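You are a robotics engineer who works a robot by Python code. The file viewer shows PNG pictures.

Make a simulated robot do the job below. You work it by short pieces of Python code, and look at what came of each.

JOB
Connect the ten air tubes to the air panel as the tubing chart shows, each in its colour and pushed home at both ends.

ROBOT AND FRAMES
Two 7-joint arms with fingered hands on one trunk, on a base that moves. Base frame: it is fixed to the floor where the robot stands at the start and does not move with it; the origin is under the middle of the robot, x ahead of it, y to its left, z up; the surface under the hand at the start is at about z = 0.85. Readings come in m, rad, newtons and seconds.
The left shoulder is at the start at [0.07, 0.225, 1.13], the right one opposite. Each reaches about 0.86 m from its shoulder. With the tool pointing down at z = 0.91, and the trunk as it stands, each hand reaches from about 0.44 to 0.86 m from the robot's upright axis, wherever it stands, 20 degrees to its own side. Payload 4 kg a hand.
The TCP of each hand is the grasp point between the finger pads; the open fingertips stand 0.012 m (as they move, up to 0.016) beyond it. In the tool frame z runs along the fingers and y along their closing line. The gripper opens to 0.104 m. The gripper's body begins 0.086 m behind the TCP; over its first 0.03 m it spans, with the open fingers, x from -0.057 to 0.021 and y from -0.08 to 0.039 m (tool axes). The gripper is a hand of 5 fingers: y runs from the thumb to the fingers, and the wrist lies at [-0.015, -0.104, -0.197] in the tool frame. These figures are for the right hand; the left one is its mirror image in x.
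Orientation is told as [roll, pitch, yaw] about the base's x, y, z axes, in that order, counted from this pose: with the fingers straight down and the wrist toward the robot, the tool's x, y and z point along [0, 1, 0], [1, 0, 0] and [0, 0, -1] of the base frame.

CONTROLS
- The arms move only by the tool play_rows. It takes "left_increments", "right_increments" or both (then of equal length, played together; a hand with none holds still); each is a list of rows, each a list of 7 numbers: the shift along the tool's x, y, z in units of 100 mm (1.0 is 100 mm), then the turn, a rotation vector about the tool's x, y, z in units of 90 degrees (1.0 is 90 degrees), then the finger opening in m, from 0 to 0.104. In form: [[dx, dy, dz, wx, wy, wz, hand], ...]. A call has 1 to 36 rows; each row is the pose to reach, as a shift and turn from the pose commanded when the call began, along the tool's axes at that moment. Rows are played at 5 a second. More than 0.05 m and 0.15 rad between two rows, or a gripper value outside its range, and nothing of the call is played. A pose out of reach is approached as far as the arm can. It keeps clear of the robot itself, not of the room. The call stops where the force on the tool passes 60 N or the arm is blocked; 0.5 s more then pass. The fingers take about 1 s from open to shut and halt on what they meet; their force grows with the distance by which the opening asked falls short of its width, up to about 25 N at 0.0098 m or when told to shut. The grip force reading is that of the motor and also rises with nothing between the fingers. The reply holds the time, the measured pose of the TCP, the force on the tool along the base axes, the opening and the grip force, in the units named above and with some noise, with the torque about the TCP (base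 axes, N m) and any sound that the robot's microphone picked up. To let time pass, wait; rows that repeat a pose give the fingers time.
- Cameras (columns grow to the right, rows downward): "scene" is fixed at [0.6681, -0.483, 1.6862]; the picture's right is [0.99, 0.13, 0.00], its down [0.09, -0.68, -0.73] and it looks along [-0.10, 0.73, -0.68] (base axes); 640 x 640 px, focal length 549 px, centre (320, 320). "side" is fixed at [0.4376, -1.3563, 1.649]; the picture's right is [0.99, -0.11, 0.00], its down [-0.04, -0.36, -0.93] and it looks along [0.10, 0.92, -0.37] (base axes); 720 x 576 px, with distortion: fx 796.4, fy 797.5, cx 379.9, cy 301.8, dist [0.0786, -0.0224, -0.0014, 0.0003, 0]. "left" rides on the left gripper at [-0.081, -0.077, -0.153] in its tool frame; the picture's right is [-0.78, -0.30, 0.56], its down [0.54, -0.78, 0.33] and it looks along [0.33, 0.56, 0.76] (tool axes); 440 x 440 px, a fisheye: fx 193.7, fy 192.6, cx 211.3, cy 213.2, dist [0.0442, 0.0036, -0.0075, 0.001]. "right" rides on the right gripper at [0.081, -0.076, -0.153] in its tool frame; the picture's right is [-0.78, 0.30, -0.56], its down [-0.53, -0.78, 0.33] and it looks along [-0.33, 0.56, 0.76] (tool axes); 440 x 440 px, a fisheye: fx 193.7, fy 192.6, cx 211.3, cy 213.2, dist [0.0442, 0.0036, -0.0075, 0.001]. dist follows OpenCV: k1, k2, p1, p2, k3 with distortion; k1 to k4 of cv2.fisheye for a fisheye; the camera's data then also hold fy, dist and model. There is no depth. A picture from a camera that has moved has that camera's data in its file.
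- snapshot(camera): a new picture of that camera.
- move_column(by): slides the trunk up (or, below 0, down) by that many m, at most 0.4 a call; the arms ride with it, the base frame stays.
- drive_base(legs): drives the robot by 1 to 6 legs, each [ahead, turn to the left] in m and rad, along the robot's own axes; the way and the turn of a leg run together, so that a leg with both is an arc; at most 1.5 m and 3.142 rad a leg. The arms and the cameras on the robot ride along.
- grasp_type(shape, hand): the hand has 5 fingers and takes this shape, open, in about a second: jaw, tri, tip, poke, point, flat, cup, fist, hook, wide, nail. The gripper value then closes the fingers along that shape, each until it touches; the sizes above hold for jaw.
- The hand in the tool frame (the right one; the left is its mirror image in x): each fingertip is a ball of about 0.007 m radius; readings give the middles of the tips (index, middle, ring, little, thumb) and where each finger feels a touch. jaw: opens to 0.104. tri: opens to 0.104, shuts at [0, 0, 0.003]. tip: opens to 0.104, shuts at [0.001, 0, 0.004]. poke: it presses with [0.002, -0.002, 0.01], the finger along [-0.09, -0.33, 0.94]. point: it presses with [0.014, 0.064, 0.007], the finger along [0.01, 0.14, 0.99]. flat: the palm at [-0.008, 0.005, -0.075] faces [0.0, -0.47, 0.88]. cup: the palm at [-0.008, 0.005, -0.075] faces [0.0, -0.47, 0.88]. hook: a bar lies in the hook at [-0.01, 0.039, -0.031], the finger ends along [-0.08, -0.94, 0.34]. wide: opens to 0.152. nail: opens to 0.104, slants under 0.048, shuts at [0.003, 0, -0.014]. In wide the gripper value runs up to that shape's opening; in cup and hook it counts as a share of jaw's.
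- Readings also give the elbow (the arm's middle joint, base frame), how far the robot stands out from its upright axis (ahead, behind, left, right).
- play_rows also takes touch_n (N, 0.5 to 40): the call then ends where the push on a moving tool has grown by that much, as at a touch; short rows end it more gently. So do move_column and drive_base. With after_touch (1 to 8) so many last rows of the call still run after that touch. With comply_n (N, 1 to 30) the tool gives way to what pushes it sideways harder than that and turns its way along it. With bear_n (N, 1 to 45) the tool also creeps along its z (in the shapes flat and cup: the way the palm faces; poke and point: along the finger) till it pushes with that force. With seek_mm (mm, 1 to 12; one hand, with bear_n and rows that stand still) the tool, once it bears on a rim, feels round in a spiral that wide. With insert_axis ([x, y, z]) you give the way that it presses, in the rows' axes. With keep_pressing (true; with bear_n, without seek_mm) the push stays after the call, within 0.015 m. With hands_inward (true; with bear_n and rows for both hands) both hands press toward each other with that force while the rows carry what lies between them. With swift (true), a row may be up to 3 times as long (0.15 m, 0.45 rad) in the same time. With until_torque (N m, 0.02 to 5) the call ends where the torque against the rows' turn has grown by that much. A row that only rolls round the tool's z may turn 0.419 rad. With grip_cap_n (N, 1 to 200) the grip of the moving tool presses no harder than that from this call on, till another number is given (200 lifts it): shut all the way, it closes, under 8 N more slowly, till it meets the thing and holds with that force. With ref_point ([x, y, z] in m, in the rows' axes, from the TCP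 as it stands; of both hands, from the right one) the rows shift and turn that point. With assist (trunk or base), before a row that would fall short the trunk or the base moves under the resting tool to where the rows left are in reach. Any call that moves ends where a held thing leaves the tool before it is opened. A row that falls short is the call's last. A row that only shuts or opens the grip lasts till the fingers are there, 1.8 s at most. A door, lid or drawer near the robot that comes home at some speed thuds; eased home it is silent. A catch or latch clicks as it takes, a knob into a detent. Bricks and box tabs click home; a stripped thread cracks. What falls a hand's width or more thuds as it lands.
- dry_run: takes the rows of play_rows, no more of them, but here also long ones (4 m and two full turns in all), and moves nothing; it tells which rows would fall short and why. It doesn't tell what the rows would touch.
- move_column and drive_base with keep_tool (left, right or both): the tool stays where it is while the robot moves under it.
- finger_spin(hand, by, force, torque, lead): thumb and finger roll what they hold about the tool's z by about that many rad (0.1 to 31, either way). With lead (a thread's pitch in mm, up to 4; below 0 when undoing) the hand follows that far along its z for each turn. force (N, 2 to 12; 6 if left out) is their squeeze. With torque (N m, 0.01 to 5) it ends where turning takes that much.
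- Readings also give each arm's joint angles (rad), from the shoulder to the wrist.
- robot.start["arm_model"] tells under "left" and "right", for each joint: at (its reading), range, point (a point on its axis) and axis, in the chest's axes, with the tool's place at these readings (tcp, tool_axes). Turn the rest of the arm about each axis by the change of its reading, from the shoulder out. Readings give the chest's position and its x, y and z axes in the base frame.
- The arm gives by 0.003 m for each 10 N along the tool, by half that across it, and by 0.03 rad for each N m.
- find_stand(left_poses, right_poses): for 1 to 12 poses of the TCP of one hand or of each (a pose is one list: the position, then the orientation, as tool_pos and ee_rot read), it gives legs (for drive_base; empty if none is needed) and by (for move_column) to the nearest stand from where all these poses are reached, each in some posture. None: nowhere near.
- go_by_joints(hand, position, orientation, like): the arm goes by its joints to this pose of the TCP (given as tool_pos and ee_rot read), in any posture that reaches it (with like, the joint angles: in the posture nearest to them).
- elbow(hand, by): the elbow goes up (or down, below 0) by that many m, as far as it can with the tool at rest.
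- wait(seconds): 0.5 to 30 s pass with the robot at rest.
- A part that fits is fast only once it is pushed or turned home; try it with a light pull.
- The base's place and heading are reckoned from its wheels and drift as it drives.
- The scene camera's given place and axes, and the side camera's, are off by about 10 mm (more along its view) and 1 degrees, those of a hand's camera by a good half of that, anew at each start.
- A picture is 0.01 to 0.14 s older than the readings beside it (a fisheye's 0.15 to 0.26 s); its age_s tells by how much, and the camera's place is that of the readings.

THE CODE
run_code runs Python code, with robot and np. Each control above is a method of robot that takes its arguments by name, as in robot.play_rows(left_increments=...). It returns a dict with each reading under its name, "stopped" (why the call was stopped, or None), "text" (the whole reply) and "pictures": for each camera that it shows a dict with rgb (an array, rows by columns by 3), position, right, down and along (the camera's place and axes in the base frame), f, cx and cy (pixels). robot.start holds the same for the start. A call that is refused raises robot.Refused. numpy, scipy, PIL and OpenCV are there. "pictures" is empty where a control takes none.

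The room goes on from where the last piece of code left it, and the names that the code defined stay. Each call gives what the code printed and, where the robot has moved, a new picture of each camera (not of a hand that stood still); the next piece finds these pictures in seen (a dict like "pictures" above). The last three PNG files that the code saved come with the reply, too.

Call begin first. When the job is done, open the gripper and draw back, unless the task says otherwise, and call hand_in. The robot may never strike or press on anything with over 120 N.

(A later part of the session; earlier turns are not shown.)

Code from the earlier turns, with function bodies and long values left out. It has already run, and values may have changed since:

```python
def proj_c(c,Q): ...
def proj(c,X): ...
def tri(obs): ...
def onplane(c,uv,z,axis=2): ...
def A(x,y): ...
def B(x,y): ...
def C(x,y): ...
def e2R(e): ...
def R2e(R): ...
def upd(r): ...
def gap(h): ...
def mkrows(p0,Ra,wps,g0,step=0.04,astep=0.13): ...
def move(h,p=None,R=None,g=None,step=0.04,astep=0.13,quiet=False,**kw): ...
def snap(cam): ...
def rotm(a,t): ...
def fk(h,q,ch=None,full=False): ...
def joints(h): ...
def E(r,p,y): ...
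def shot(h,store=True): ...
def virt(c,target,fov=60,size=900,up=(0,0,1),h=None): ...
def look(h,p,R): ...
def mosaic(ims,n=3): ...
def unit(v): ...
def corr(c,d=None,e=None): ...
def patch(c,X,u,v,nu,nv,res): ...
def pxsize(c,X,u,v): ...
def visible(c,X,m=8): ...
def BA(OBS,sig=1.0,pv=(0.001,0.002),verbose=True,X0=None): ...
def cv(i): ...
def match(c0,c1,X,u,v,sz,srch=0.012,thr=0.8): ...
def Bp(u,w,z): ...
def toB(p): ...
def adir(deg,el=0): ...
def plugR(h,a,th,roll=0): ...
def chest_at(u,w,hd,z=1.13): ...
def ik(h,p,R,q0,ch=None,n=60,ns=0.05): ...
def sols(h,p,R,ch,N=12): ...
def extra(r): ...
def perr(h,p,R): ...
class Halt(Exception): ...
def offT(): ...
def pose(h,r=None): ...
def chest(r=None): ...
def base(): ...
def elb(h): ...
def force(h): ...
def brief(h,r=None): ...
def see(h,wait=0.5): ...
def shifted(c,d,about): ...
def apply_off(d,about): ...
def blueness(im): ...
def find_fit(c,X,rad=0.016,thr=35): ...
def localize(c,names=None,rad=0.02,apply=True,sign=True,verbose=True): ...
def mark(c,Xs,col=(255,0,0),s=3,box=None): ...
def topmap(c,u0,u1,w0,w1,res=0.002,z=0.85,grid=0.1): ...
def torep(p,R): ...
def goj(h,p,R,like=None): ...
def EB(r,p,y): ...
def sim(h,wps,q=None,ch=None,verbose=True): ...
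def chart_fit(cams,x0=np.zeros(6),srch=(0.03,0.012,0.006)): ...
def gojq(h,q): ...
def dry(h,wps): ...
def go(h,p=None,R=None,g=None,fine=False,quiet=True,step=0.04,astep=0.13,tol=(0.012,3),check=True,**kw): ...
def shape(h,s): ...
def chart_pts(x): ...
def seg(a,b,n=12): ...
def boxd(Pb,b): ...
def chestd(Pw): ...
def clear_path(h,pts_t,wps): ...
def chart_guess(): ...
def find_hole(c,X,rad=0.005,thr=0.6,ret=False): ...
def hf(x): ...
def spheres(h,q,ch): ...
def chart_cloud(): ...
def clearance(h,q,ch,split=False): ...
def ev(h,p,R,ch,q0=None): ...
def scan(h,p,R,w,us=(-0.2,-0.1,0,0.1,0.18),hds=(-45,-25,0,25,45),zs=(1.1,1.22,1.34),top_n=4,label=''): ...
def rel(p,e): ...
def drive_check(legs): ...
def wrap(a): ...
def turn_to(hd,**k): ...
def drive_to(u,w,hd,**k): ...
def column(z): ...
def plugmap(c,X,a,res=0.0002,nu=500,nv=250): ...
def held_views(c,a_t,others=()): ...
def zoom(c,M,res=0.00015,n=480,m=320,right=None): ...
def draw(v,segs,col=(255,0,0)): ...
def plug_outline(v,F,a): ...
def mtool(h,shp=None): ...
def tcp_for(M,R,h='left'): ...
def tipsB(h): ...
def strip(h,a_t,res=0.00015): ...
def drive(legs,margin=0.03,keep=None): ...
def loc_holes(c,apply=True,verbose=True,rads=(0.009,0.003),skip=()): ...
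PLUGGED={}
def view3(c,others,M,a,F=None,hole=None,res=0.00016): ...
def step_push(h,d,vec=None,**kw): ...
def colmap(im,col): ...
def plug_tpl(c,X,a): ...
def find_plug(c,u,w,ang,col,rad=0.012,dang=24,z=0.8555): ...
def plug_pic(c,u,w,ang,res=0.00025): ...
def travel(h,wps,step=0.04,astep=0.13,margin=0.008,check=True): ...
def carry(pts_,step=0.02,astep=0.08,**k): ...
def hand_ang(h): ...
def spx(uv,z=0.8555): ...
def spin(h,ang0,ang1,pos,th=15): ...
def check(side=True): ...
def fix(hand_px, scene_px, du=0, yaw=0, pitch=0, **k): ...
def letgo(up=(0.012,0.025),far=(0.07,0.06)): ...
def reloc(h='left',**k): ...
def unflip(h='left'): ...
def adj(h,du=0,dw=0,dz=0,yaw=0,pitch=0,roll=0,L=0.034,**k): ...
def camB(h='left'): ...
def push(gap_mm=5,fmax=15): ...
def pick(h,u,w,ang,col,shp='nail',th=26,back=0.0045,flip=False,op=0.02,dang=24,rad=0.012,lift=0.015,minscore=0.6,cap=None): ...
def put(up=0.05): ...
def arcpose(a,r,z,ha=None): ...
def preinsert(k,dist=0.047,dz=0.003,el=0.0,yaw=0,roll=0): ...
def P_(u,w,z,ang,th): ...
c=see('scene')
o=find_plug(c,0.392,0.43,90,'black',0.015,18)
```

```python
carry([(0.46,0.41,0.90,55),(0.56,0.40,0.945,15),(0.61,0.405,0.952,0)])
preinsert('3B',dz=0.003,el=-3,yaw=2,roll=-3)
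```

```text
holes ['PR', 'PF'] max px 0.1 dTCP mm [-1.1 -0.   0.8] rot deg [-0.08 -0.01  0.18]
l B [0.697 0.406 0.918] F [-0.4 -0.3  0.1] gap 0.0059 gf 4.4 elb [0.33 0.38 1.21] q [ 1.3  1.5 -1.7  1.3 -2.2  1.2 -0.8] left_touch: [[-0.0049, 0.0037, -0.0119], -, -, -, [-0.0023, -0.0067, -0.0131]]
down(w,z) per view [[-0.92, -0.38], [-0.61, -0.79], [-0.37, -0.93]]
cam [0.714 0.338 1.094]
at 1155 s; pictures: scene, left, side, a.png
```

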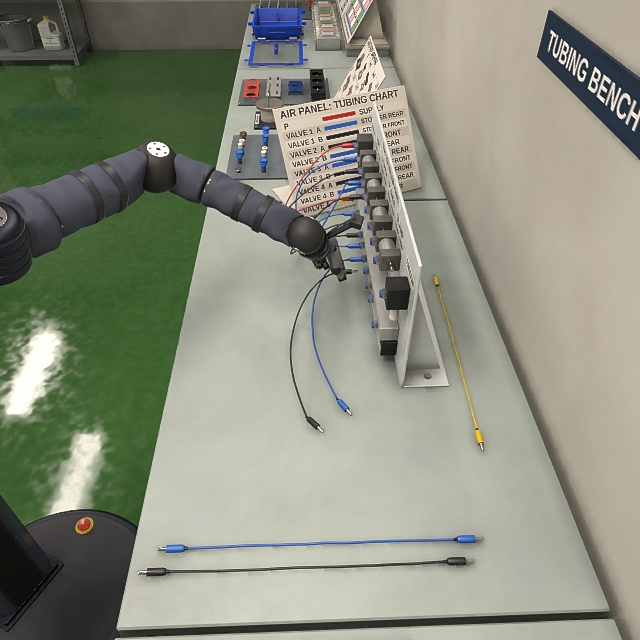

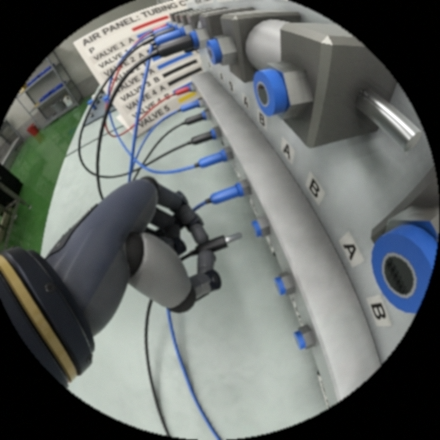

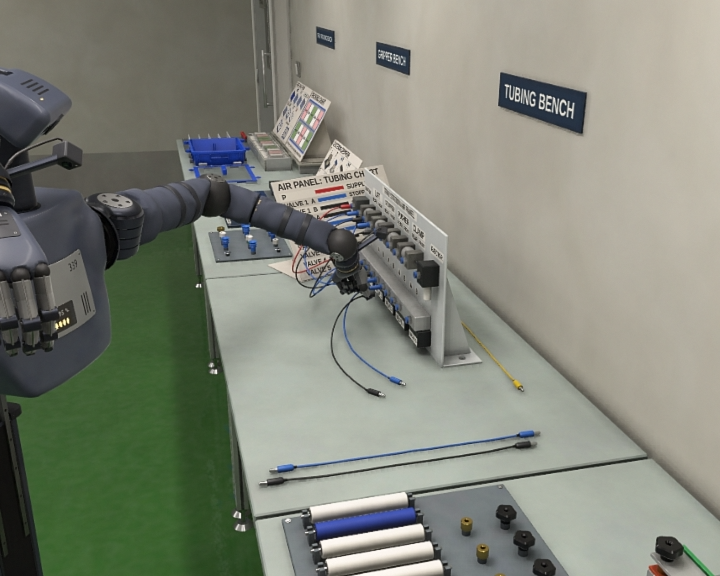

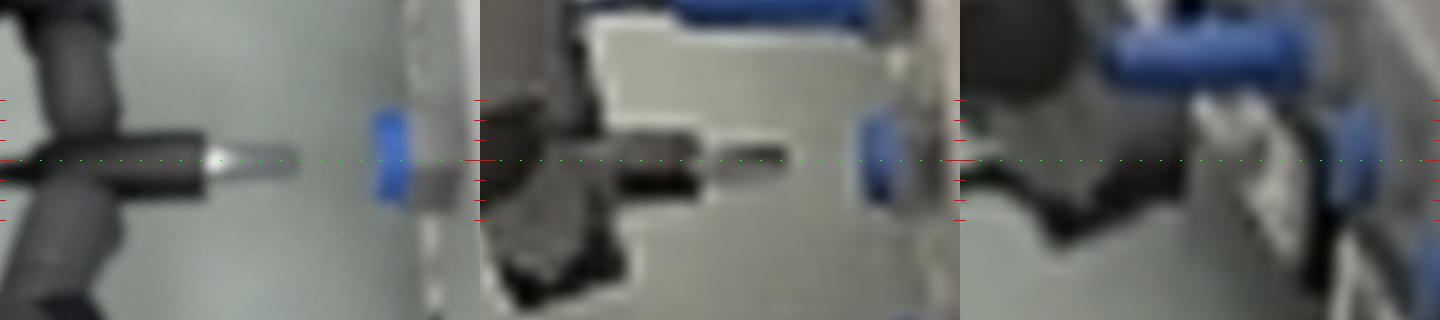

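```python
fix(4,2,du=7); check(); print(camB('left'))
```

```text
fix dw,dz mm [ 0.8 -0.2]
l B [0.7047 0.406  0.918 ] F [-0.1 -0.   0.4] gap 0.0059 gf 4.4 elb [0.33 0.37 1.21] q [ 1.3  1.5 -1.7  1.3 -2.2  1.2 -0.8] left_touch: [[-0.0049, 0.0032, -0.0125], -, -, -, [-0.0025, -0.0063, -0.0134]]
down(w,z) per view [[-0.92, -0.38], [-0.61, -0.79], [-0.37, -0.93]]
[0.722 0.338 1.094]
at 1156 s; pictures: scene, left, side, a.png
```

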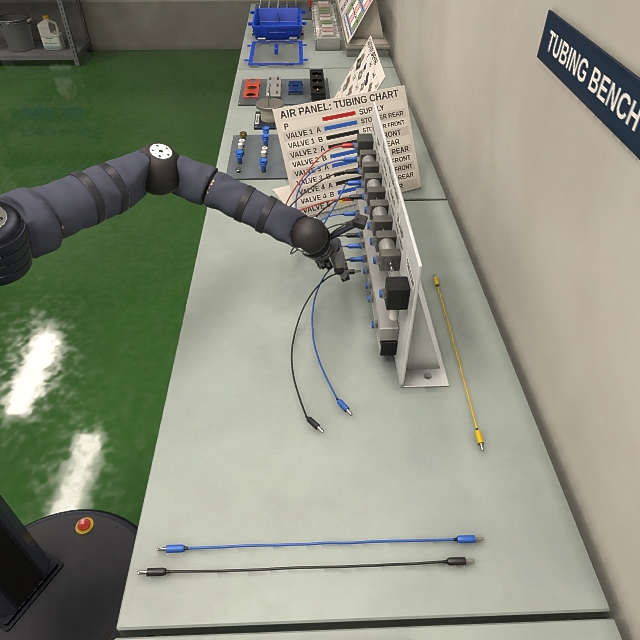

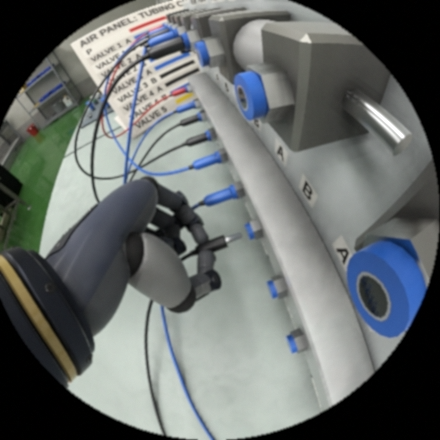

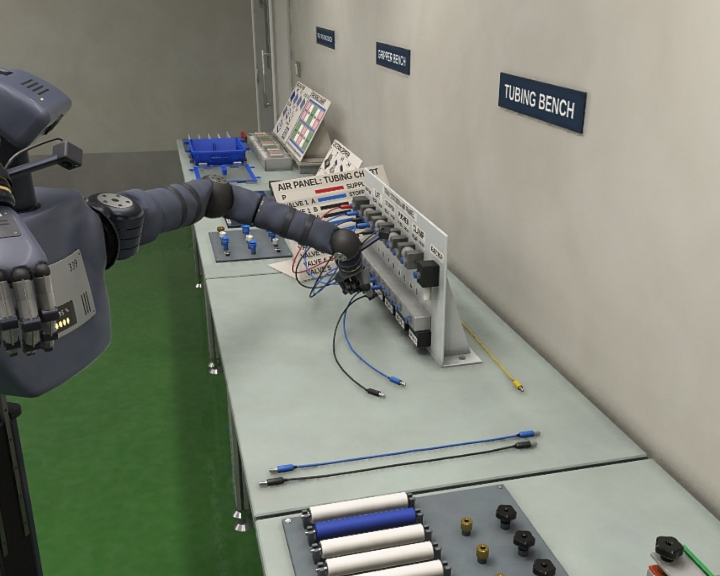

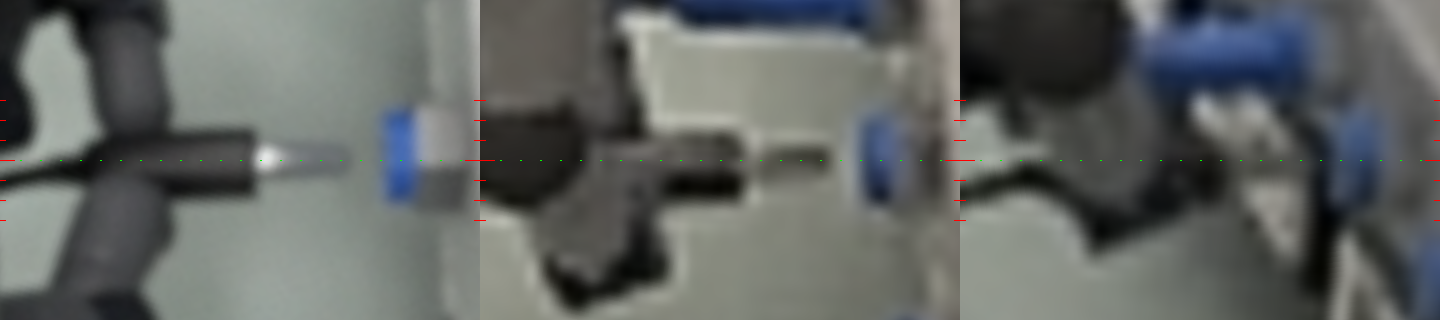

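```python
fix(3,3); push(5.5); letgo(); print(PLUGGED); brief('left')
```

```text
fix dw,dz mm [0.4 0.3]
3:0/-0/-0 5:-0/-0/-0 7:-0/0/-0 9:2/-0/-0 11:2/-0/-0 13:3/-0/-1 15:5/-1/-1 17:5/-1/0 19:8/-2/-1 21:9/-1/0 23:11/-1/-0 25:12/-2/0 27:11/-1/1 29:12/-2/0 heard: snap 31:14/-3/1 33:18/-3/0
pull -12 -9 -5 -1 -0 1 3
{'1A': 'blue', '1B': 'black', '2A': 'black', 'P': 'red', 'SUP': 'red', '2B': 'blue', 'LR': 'blue', 'LF': 'black', 'SR': 'blue', 'SF': 'black', '3A': 'blue', '3B': 'black'}
l B [0.6573 0.4073 0.9798] F [-0.   0.1  0. ] gap 0.016 gf 0.0 elb [0.28 0.41 1.23] q [ 1.3  1.7 -1.6  1.5 -2.3  1.3 -0.8]
at 1181 s; pictures: scene, left, side, a.png
```

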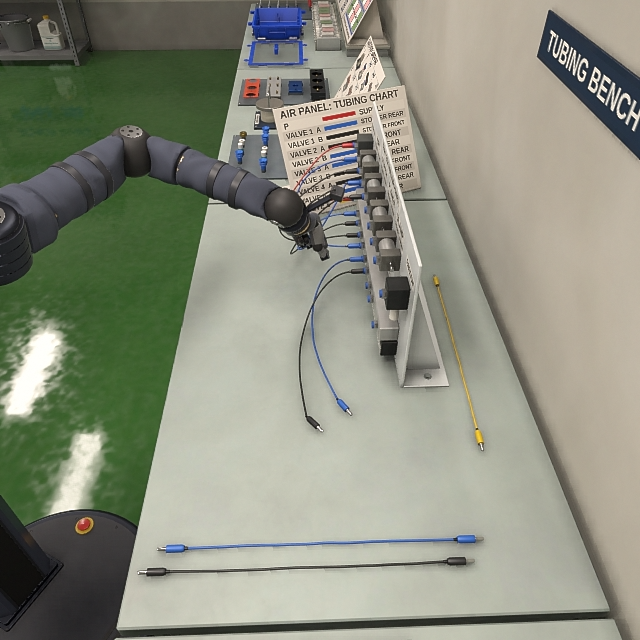

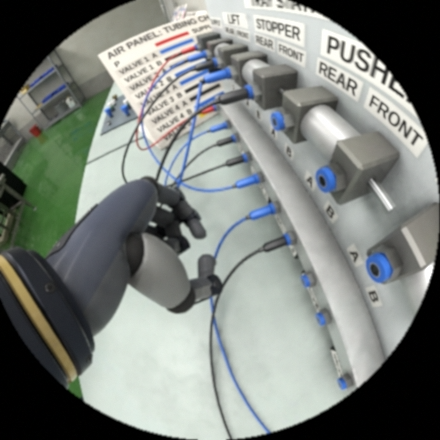

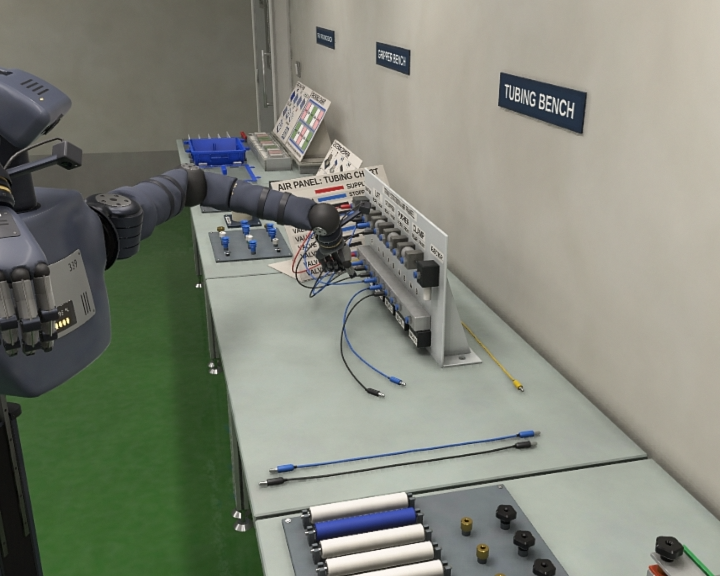

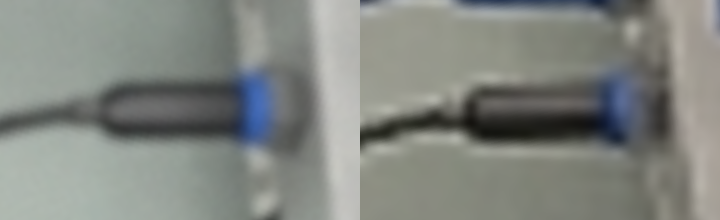

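```python
go('left',g=0.019)
travel('left',[(Bp(0.54,0.25,0.99),plugR('left',adir(20),22))])
spin('left',20,180,Bp(0.44,-0.18,0.95),th=22)
c=see('scene'); o=find_plug(c,0.394,-0.196,180,'blue',0.012,12); print(o)
pick('left',o[0],o[1],o[2],'blue',th=26,op=0.019,rad=0.009); brief('left')
```

```text
(0.394, -0.19680000000000003, 179.0, 0.9705608487129211)
plug at [ 0.3904 -0.1943] 180.0 score 0.97
tips z [0.8583 0.8589] ['left_touch: [-, -, -, -, [0.0027, -0.02, -0.0066]]']
gap 0.0075 0.0055 gf 2.6
l B [ 0.3918 -0.1931  0.859 ] F [ 0.  0. -0.] gap 0.0055 gf 2.6 elb [0.45 0.17 1.2 ] q [ 1.5  0.7 -2.1  1.7 -0.8  0.5  2.5] left_touch: [[-0.0027, 0.0039, -0.013], -, -, -, [-0.0018, -0.0066, -0.0127]]
at 1201 s; pictures: scene, left, side, pk.png
```

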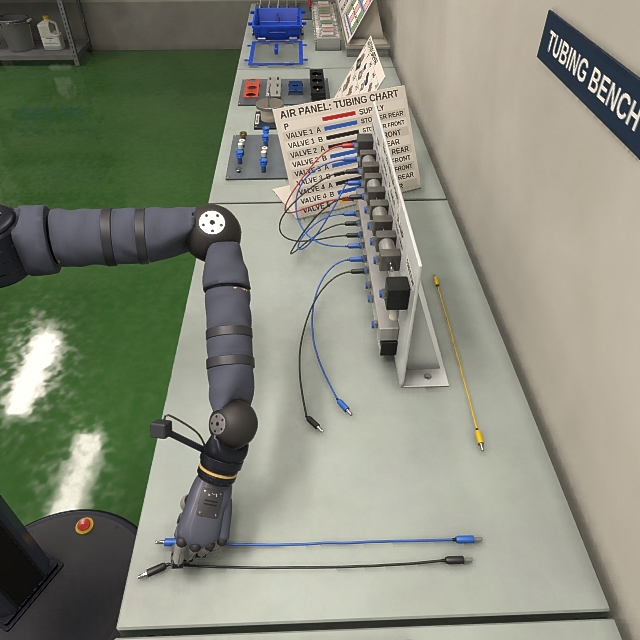

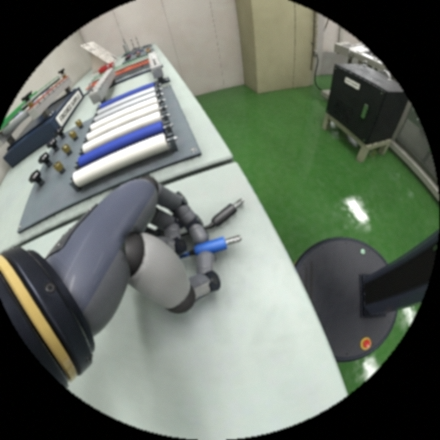

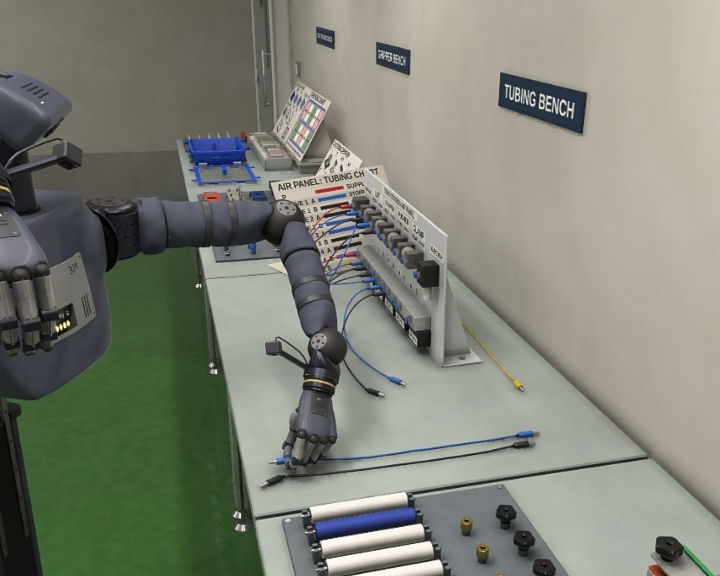

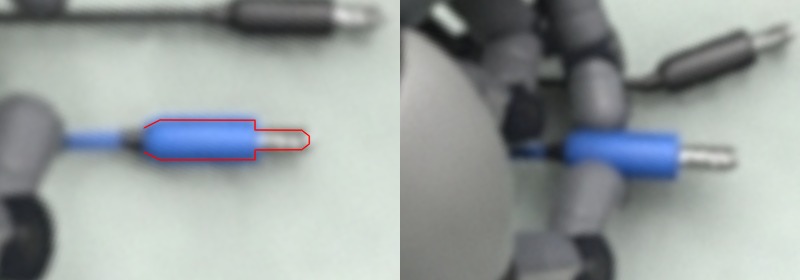

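```python
carry([(0.37,-0.12,0.885,160),(0.36,0.03,0.875,130),(0.365,0.22,0.875,105),(0.385,0.42,0.872,90)])
brief('left'); M=put(); print(M); B6=M
travel('left',[(Bp(0.44,0.15,0.95),plugR('left',adir(120),22)),(Bp(0.44,-0.2,0.94),plugR('left',adir(190),24))])
c=see('scene'); o=find_plug(c,0.371,-0.229,200,'black',0.012,18); print(o)
for a in (o[2],):
    p,R=P_(o[0],o[1],0.857,a,26); print(dry('left',[(p,R)])); sim('left',[(p,R)])
```

```text
l B [0.3864 0.4224 0.8604] F [ 0.2 -0.3  0.5] gap 0.0054 gf 2.8 elb [0.26 0.42 1.22] q [ 1.5  1.7 -2.1  1.7 -1.7  1.7  0.6] left_touch: [[-0.0036, 0.0045, -0.0133], -, -, -, [-0.0016, -0.0084, -0.0121]]
[0.3846 0.4188 0.8579]
(0.37123906899098413, -0.2284873148943554, 202.0, 0.8009072542190552)
every row is in reach
[ 0.37 -0.23  0.84] err 0.000 margin 0.11 q [ 1.7  0.6 -2.4  1.9  0.2 -0.1  2. ] elb [0.46 0.12 1.23] wr [ 0.42 -0.1   1.01]
at 1216 s; pictures: scene, left, side
```

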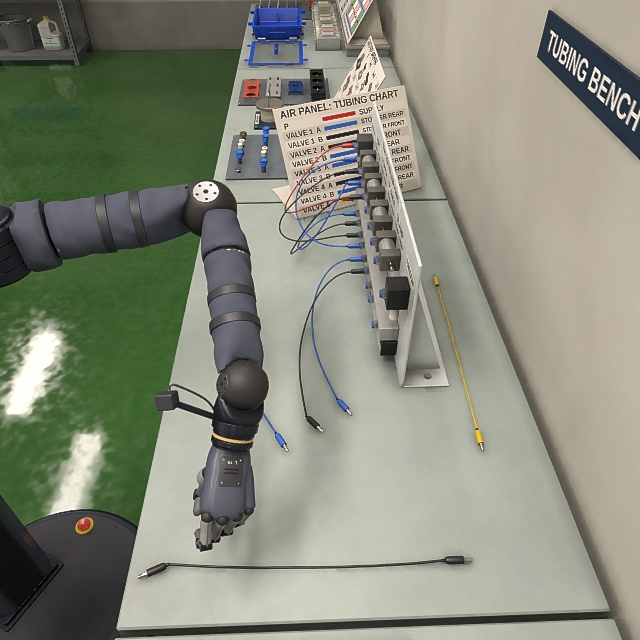

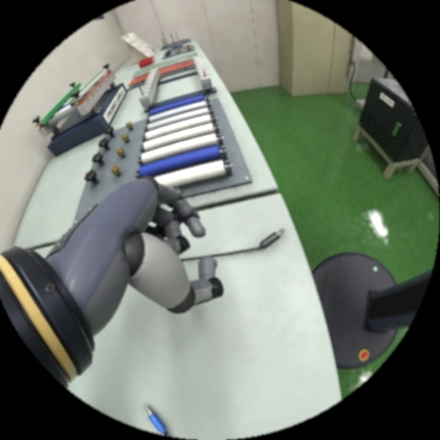

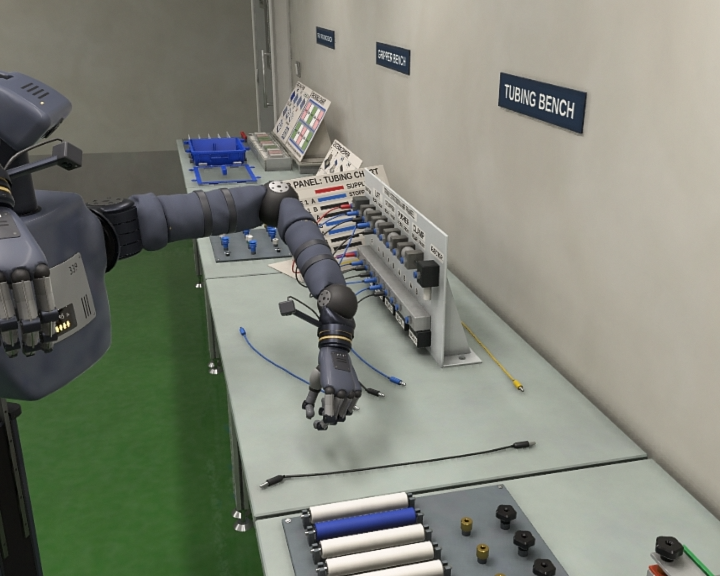

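```python
pick('left',o[0],o[1],o[2],'black',th=26,op=0.02,rad=0.009); brief('left')
```

```text
plug at [ 0.3668 -0.2251] 203.0 score 0.89
tips z [0.8591 0.8597] ['left_touch: [-, -, -, -, [0.0021, -0.0205, -0.0067]]']
gap 0.0082 0.007 gf 2.7
l B [ 0.3673 -0.2256  0.8593] F [ 0.  -0.1 -0.2] gap 0.007 gf 2.7 elb [0.46 0.12 1.26] q [ 1.7  0.6 -2.5  1.9 -0.2 -0.1  2.4] left_touch: [[-0.0031, 0.0038, -0.0136], -, -, -, [-0.0015, -0.0074, -0.0143]]
at 1230 s; pictures: scene, left, side, pk.png
```

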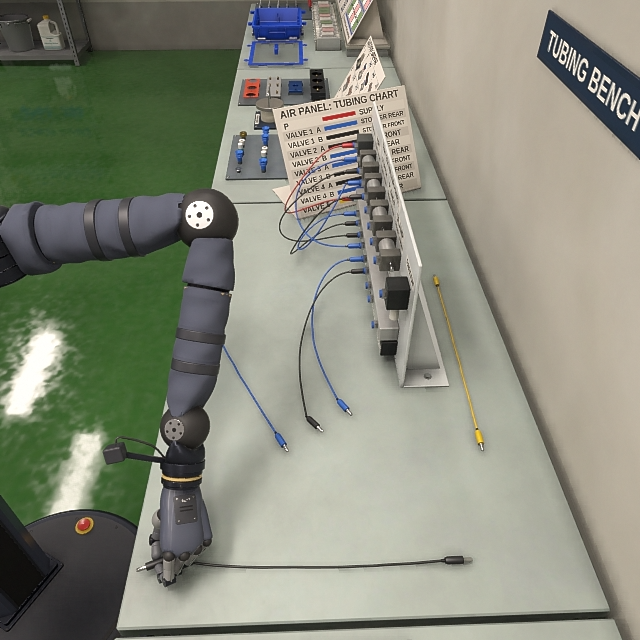

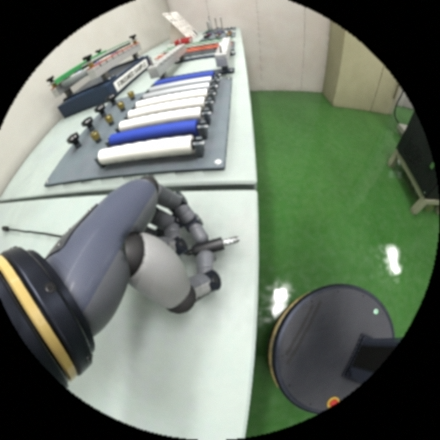

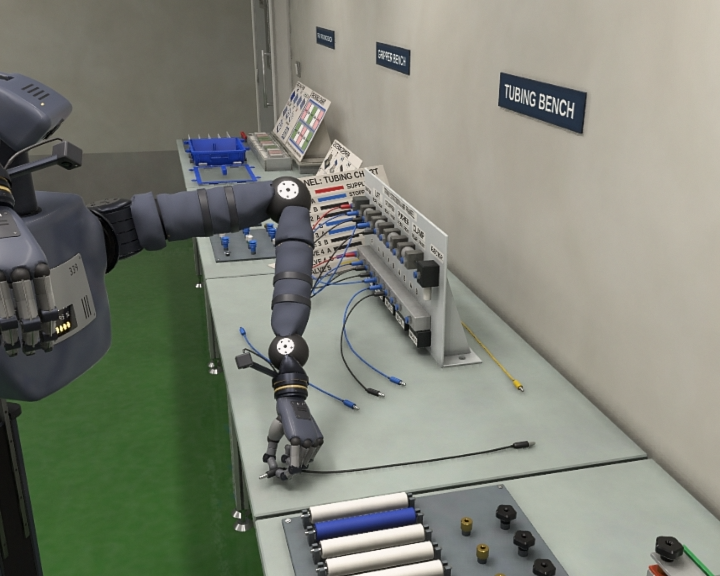

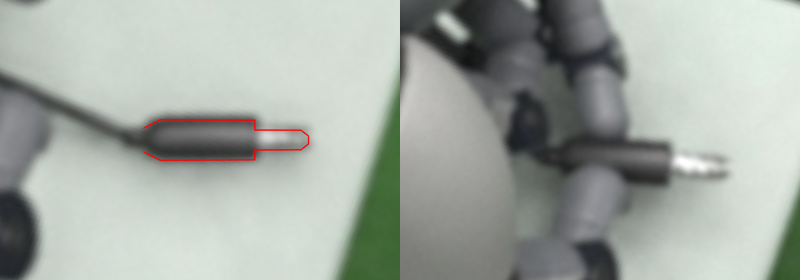

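```python
carry([(0.385,-0.17,0.89,175),(0.45,-0.03,0.945,150),(0.55,0.10,0.97,120)]); brief('left')
carry([(0.61,0.22,0.97,70),(0.615,0.33,0.955,15)]); brief('left')
preinsert('4A',dz=0.003,el=-3,yaw=2,roll=-3)
```

```text
l B [0.5477 0.1028 0.9571] F [ 0.2 -0.6 -1. ] gap 0.007 gf 3.3 elb [0.44 0.22 1.24] q [ 1.7  0.9 -2.1  1.1 -0.9  1.8  1.3] left_touch: [[-0.0024, 0.0037, -0.0133], -, -, -, [-0.0023, -0.0066, -0.0127]]
l B [0.6196 0.3314 0.9423] F [-0.2 -0.3 -0.6] gap 0.0065 gf 3.0 elb [0.32 0.38 1.22] q [ 1.9  1.5 -2.2  1.7 -2.3  1.6 -0.3] left_touch: [[-0.0015, 0.0039, -0.0095], -, -, -, [-0.0026, -0.0067, -0.0112]]
holes ['PF', 'CR'] max px 0.0 dTCP mm [ 0.4 -0.3 -0.3] rot deg [ 0.01  0.   -0.03]
l B [0.6967 0.351  0.9163] F [ 0.4  0.4 -0.1] gap 0.0048 gf 4.3 elb [0.34 0.36 1.23] q [ 1.8  1.4 -2.2  1.4 -2.2  1.2 -0.6] left_touch: [[-0.0041, 0.0031, -0.0082], -, -, -, [-0.0043, -0.0068, -0.0103]]
down(w,z) per view [[-0.92, -0.4], [-0.63, -0.77], [-0.38, -0.93]]
cam [0.714 0.283 1.092]
at 1247 s; pictures: scene, left, side, a.png
```

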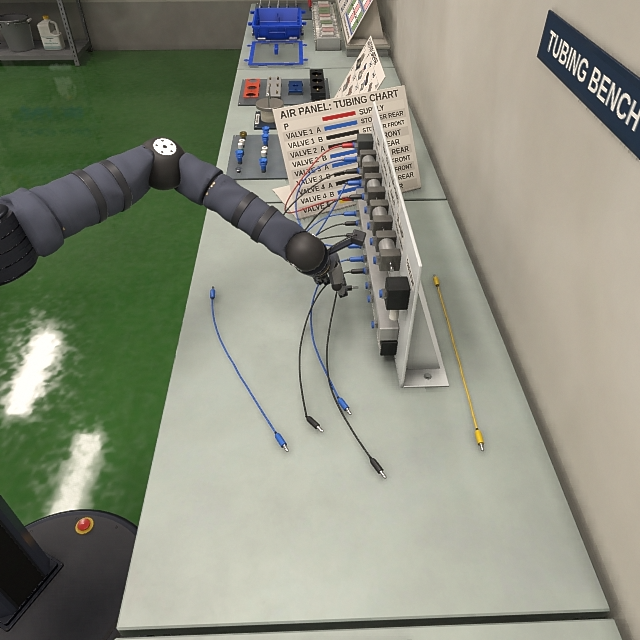

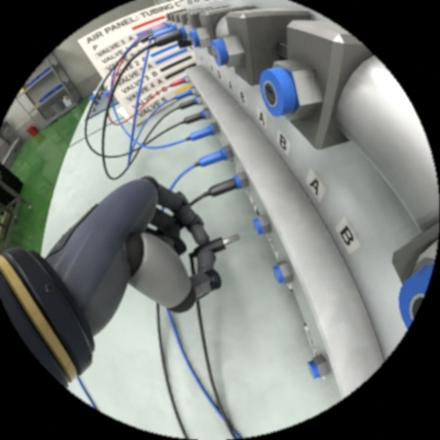

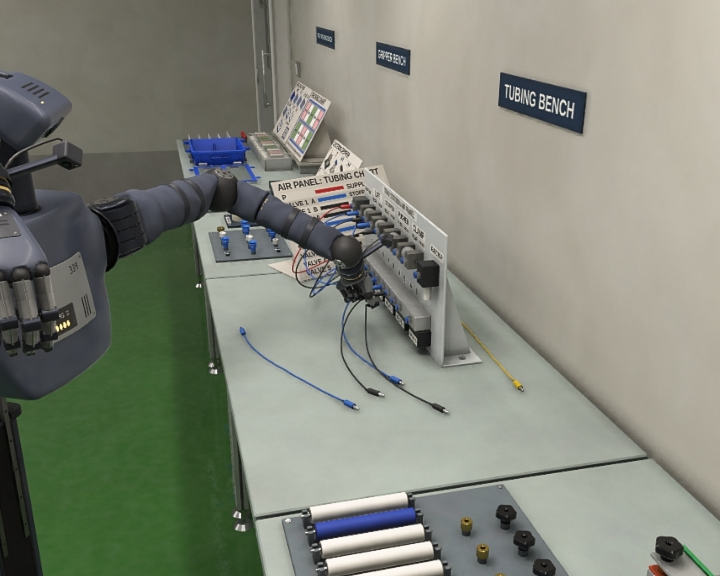

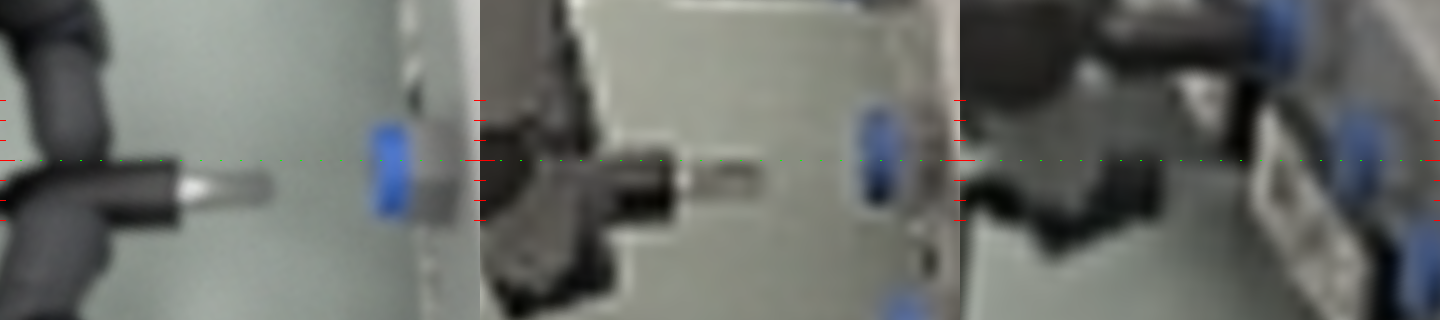

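```python
fix(17,23,du=11,yaw=-1.5,pitch=-1); check(); print(camB('left'))
```

```text
fix dw,dz mm [1.4 3.6]
l B [0.7076 0.3544 0.9199] F [-0.  -0.3 -0.1] gap 0.0048 gf 4.4 elb [0.36 0.36 1.23] q [ 1.8  1.4 -2.2  1.3 -2.2  1.2 -0.7] left_touch: [[-0.0044, 0.0028, -0.0083], -, -, -, [-0.0041, -0.0072, -0.0098]]
down(w,z) per view [[-0.93, -0.37], [-0.63, -0.77], [-0.38, -0.93]]
[0.727 0.286 1.096]
at 1248 s; pictures: scene, left, side, a.png
```

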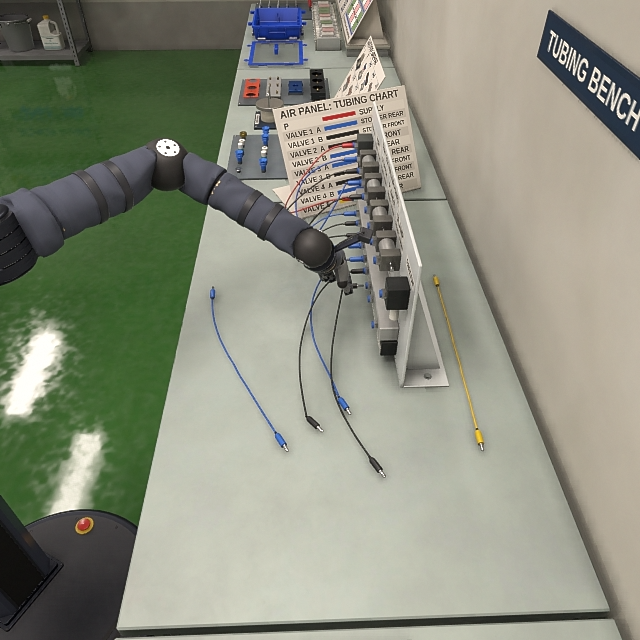

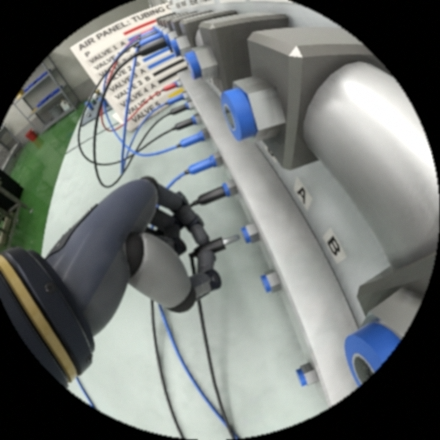

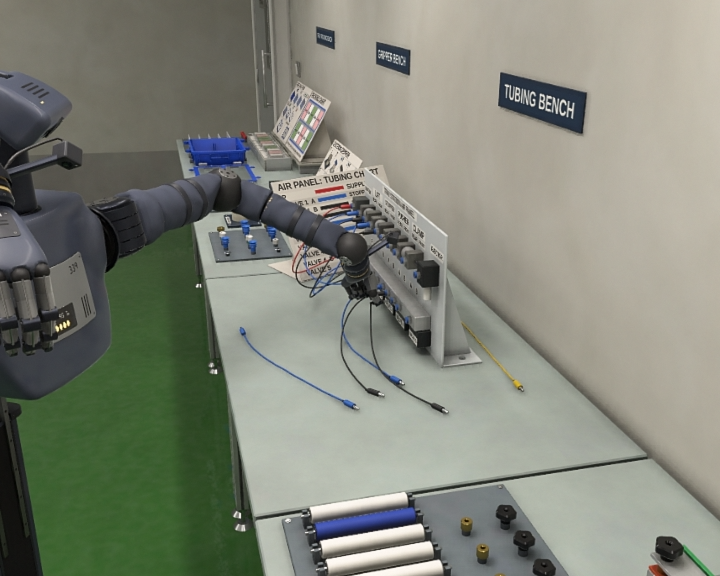

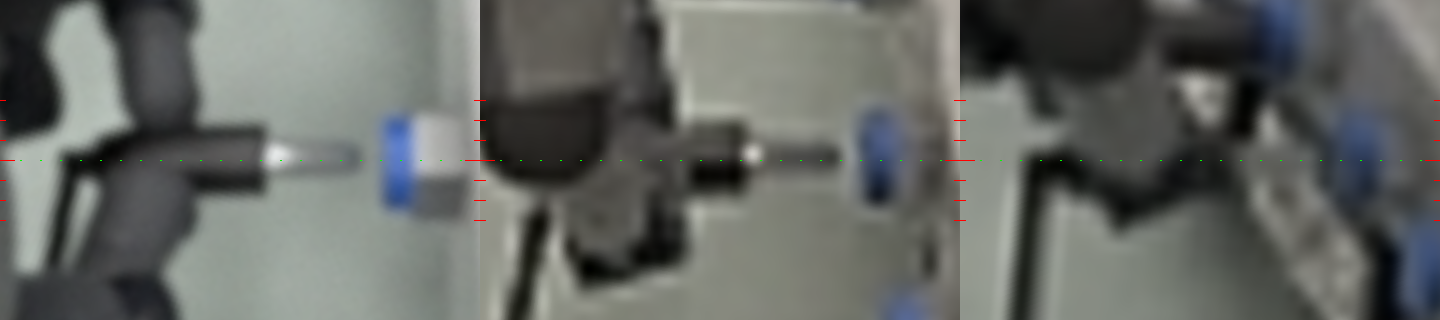

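```python
fix(-5,-1); push(4); letgo(); print(PLUGGED); brief('left')
```

```text
fix dw,dz mm [-1.2  0.7]
3:0/-0/0 5:1/0/-0 7:2/1/-0 9:2/1/-0 11:4/1/-1 13:5/1/-1 15:4/2/-1 17:9/1/-2 19:10/-0/-2 21:11/1/-2 23:13/0/-3 25:12/-0/-4 heard: snap 27:14/-0/-5 29:17/-2/-5
pull -15 -9 -6 -3 -0 2 4
{'1A': 'blue', '1B': 'black', '2A': 'black', 'P': 'red', 'SUP': 'red', '2B': 'blue', 'LR': 'blue', 'LF': 'black', 'SR': 'blue', 'SF': 'black', '3A': 'blue', '3B': 'black', '4A': 'black'}
l B [0.6577 0.3539 0.9818] F [ 0.1 -0.1 -0.1] gap 0.0163 gf 0.0 elb [0.3  0.4  1.21] q [ 1.9  1.6 -2.1  1.6 -2.3  1.5 -0.8]
at 1271 s; pictures: scene, left, side, a.png
```

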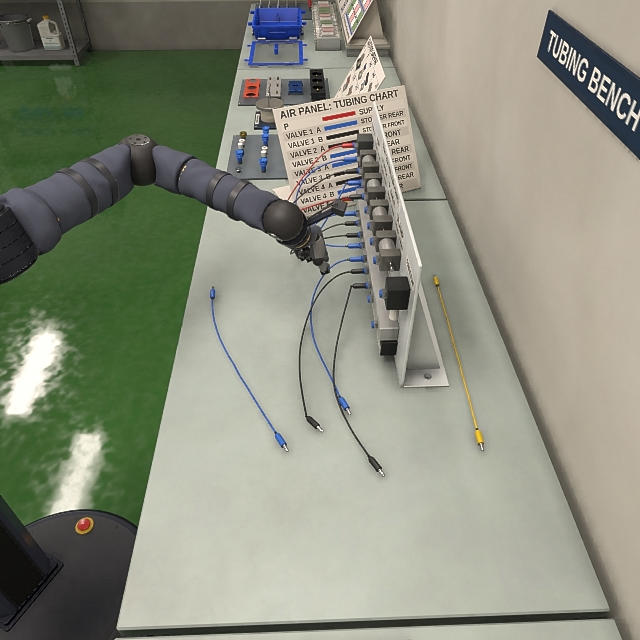

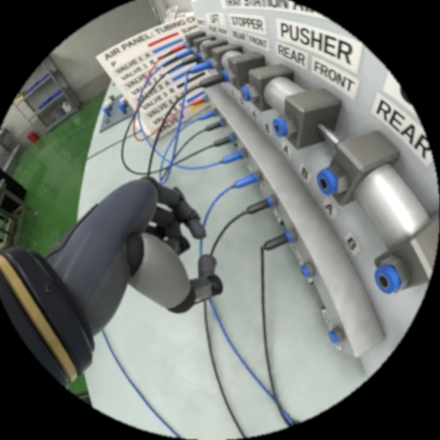

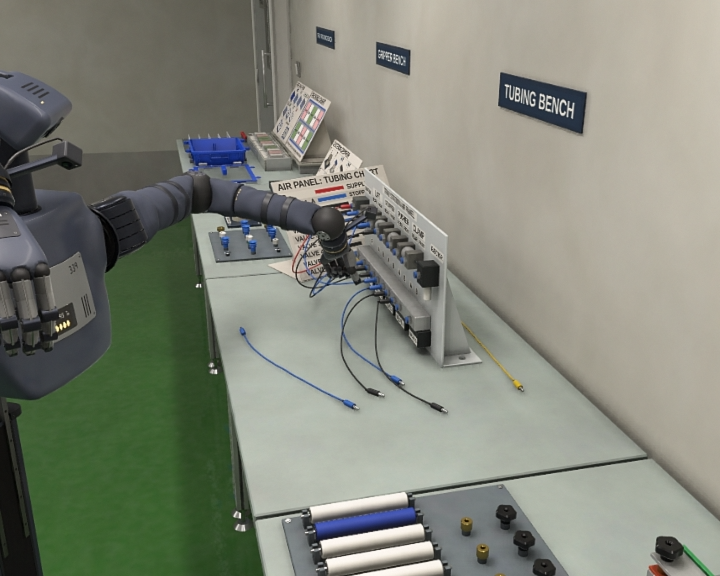

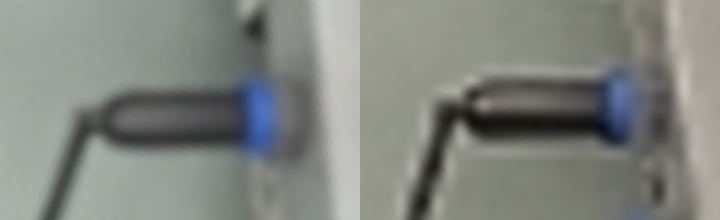

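```python
travel('left',[(Bp(0.55,0.35,0.99),plugR('left',adir(20),26)),(Bp(0.42,0.38,0.94),plugR('left',adir(85),26))])
c=see('scene'); o=find_plug(c,0.385,0.425,92,'blue',0.015,18); print(o)
pick('left',o[0],o[1],o[2],'blue',th=26); brief('left')
carry([(0.47,0.39,0.90,60),(0.56,0.33,0.945,20),(0.615,0.305,0.955,0)])
preinsert('4B',dz=0.003,el=-3,yaw=2,roll=-3)
```

```text
(0.38622718858978494, 0.4242423667344277, 94.0, 0.9602569341659546)
plug at [0.3862 0.4246] 93.0 score 0.98
tips z [0.8578 0.8588] ['left_touch: [-, -, -, -, [0.0023, -0.0197, -0.0075]]']
gap 0.0093 0.0066 gf 2.6
l B [0.3867 0.4245 0.8581] F [ 0.1 -0.  -0. ] gap 0.0066 gf 2.6 elb [0.27 0.41 1.23] q [ 1.4  1.7 -2.1  1.6 -1.6  1.7  0.6] left_touch: [[-0.0029, 0.0041, -0.013], -, -, -, [-0.0025, -0.0064, -0.0144]]
holes ['PF', 'CR'] max px 0.0 dTCP mm [-0.4  0.6  1.1] rot deg [ 0.01 -0.01  0.04]
l B [0.6966 0.3069 0.9189] F [0.1 0.2 0.2] gap 0.0056 gf 5.4 elb [0.36 0.35 1.21] q [ 1.4  1.4 -1.7  1.5 -2.3  1.4 -0.6] left_touch: [[-0.0022, 0.004, -0.0108], -, -, -, [-0.0027, -0.007, -0.0117]]
down(w,z) per view [[-0.92, -0.38], [-0.65, -0.76], [-0.39, -0.92]]
cam [0.714 0.239 1.095]
at 1298 s; pictures: scene, left, side, pk.png, a.png
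```

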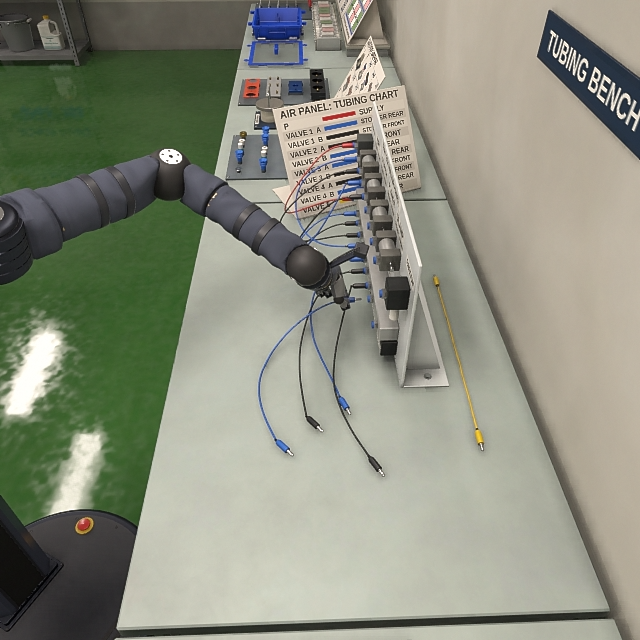

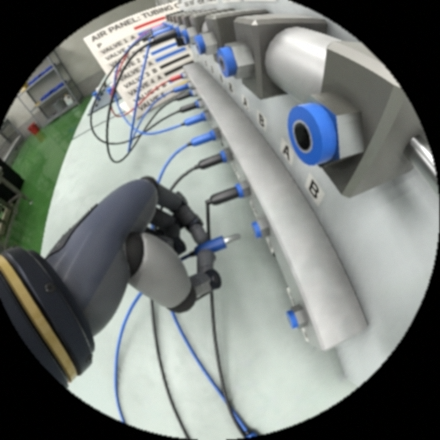

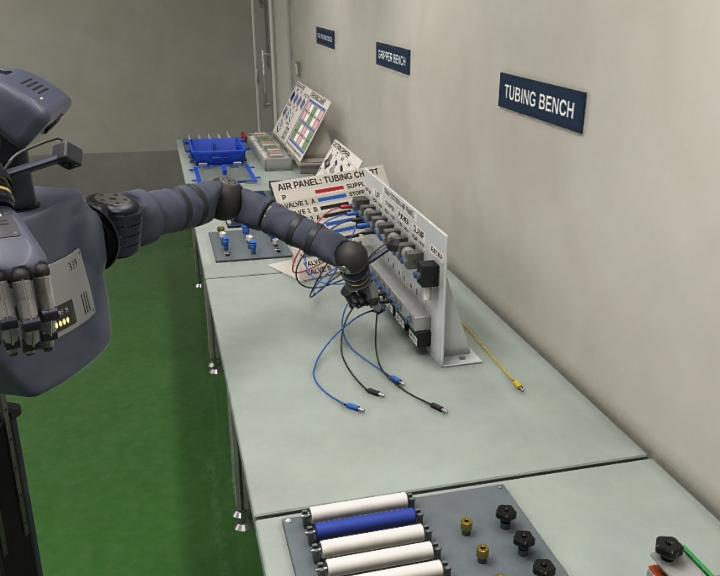

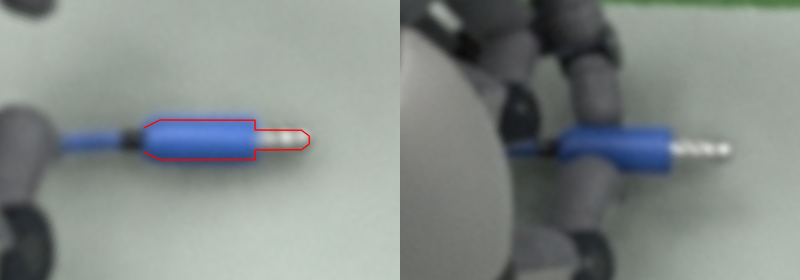

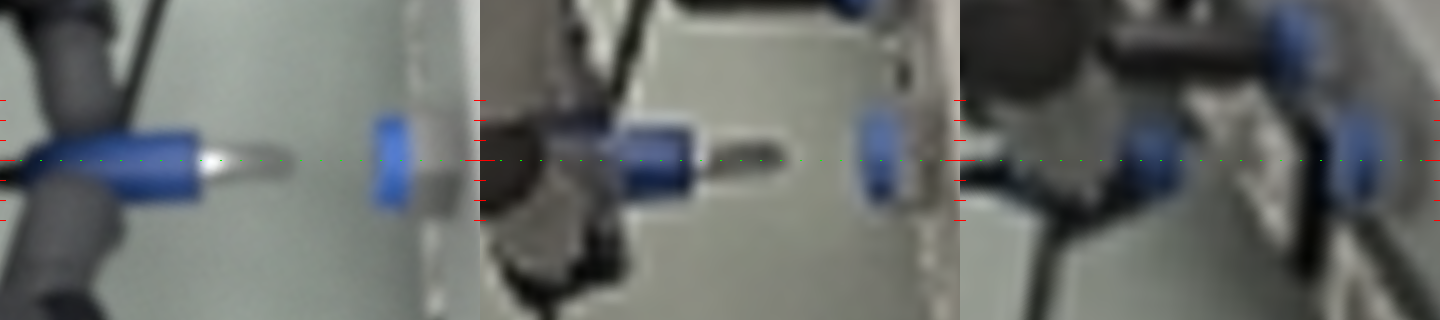

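```python
fix(0,0,du=8,yaw=-1); check(); print(camB('left'))
```

```text
fix dw,dz mm [0. 0.]
l B [0.7062 0.3064 0.9188] F [ 0.1  0.1 -0. ] gap 0.0056 gf 4.5 elb [0.36 0.35 1.21] q [ 1.4  1.4 -1.7  1.4 -2.3  1.3 -0.6] left_touch: [[-0.0033, 0.0037, -0.0106], -, -, -, [-0.003, -0.0064, -0.0122]]
down(w,z) per view [[-0.93, -0.38], [-0.65, -0.76], [-0.39, -0.92]]
[0.722 0.238 1.095]
at 1299 s; pictures: scene, left, side, a.png
```

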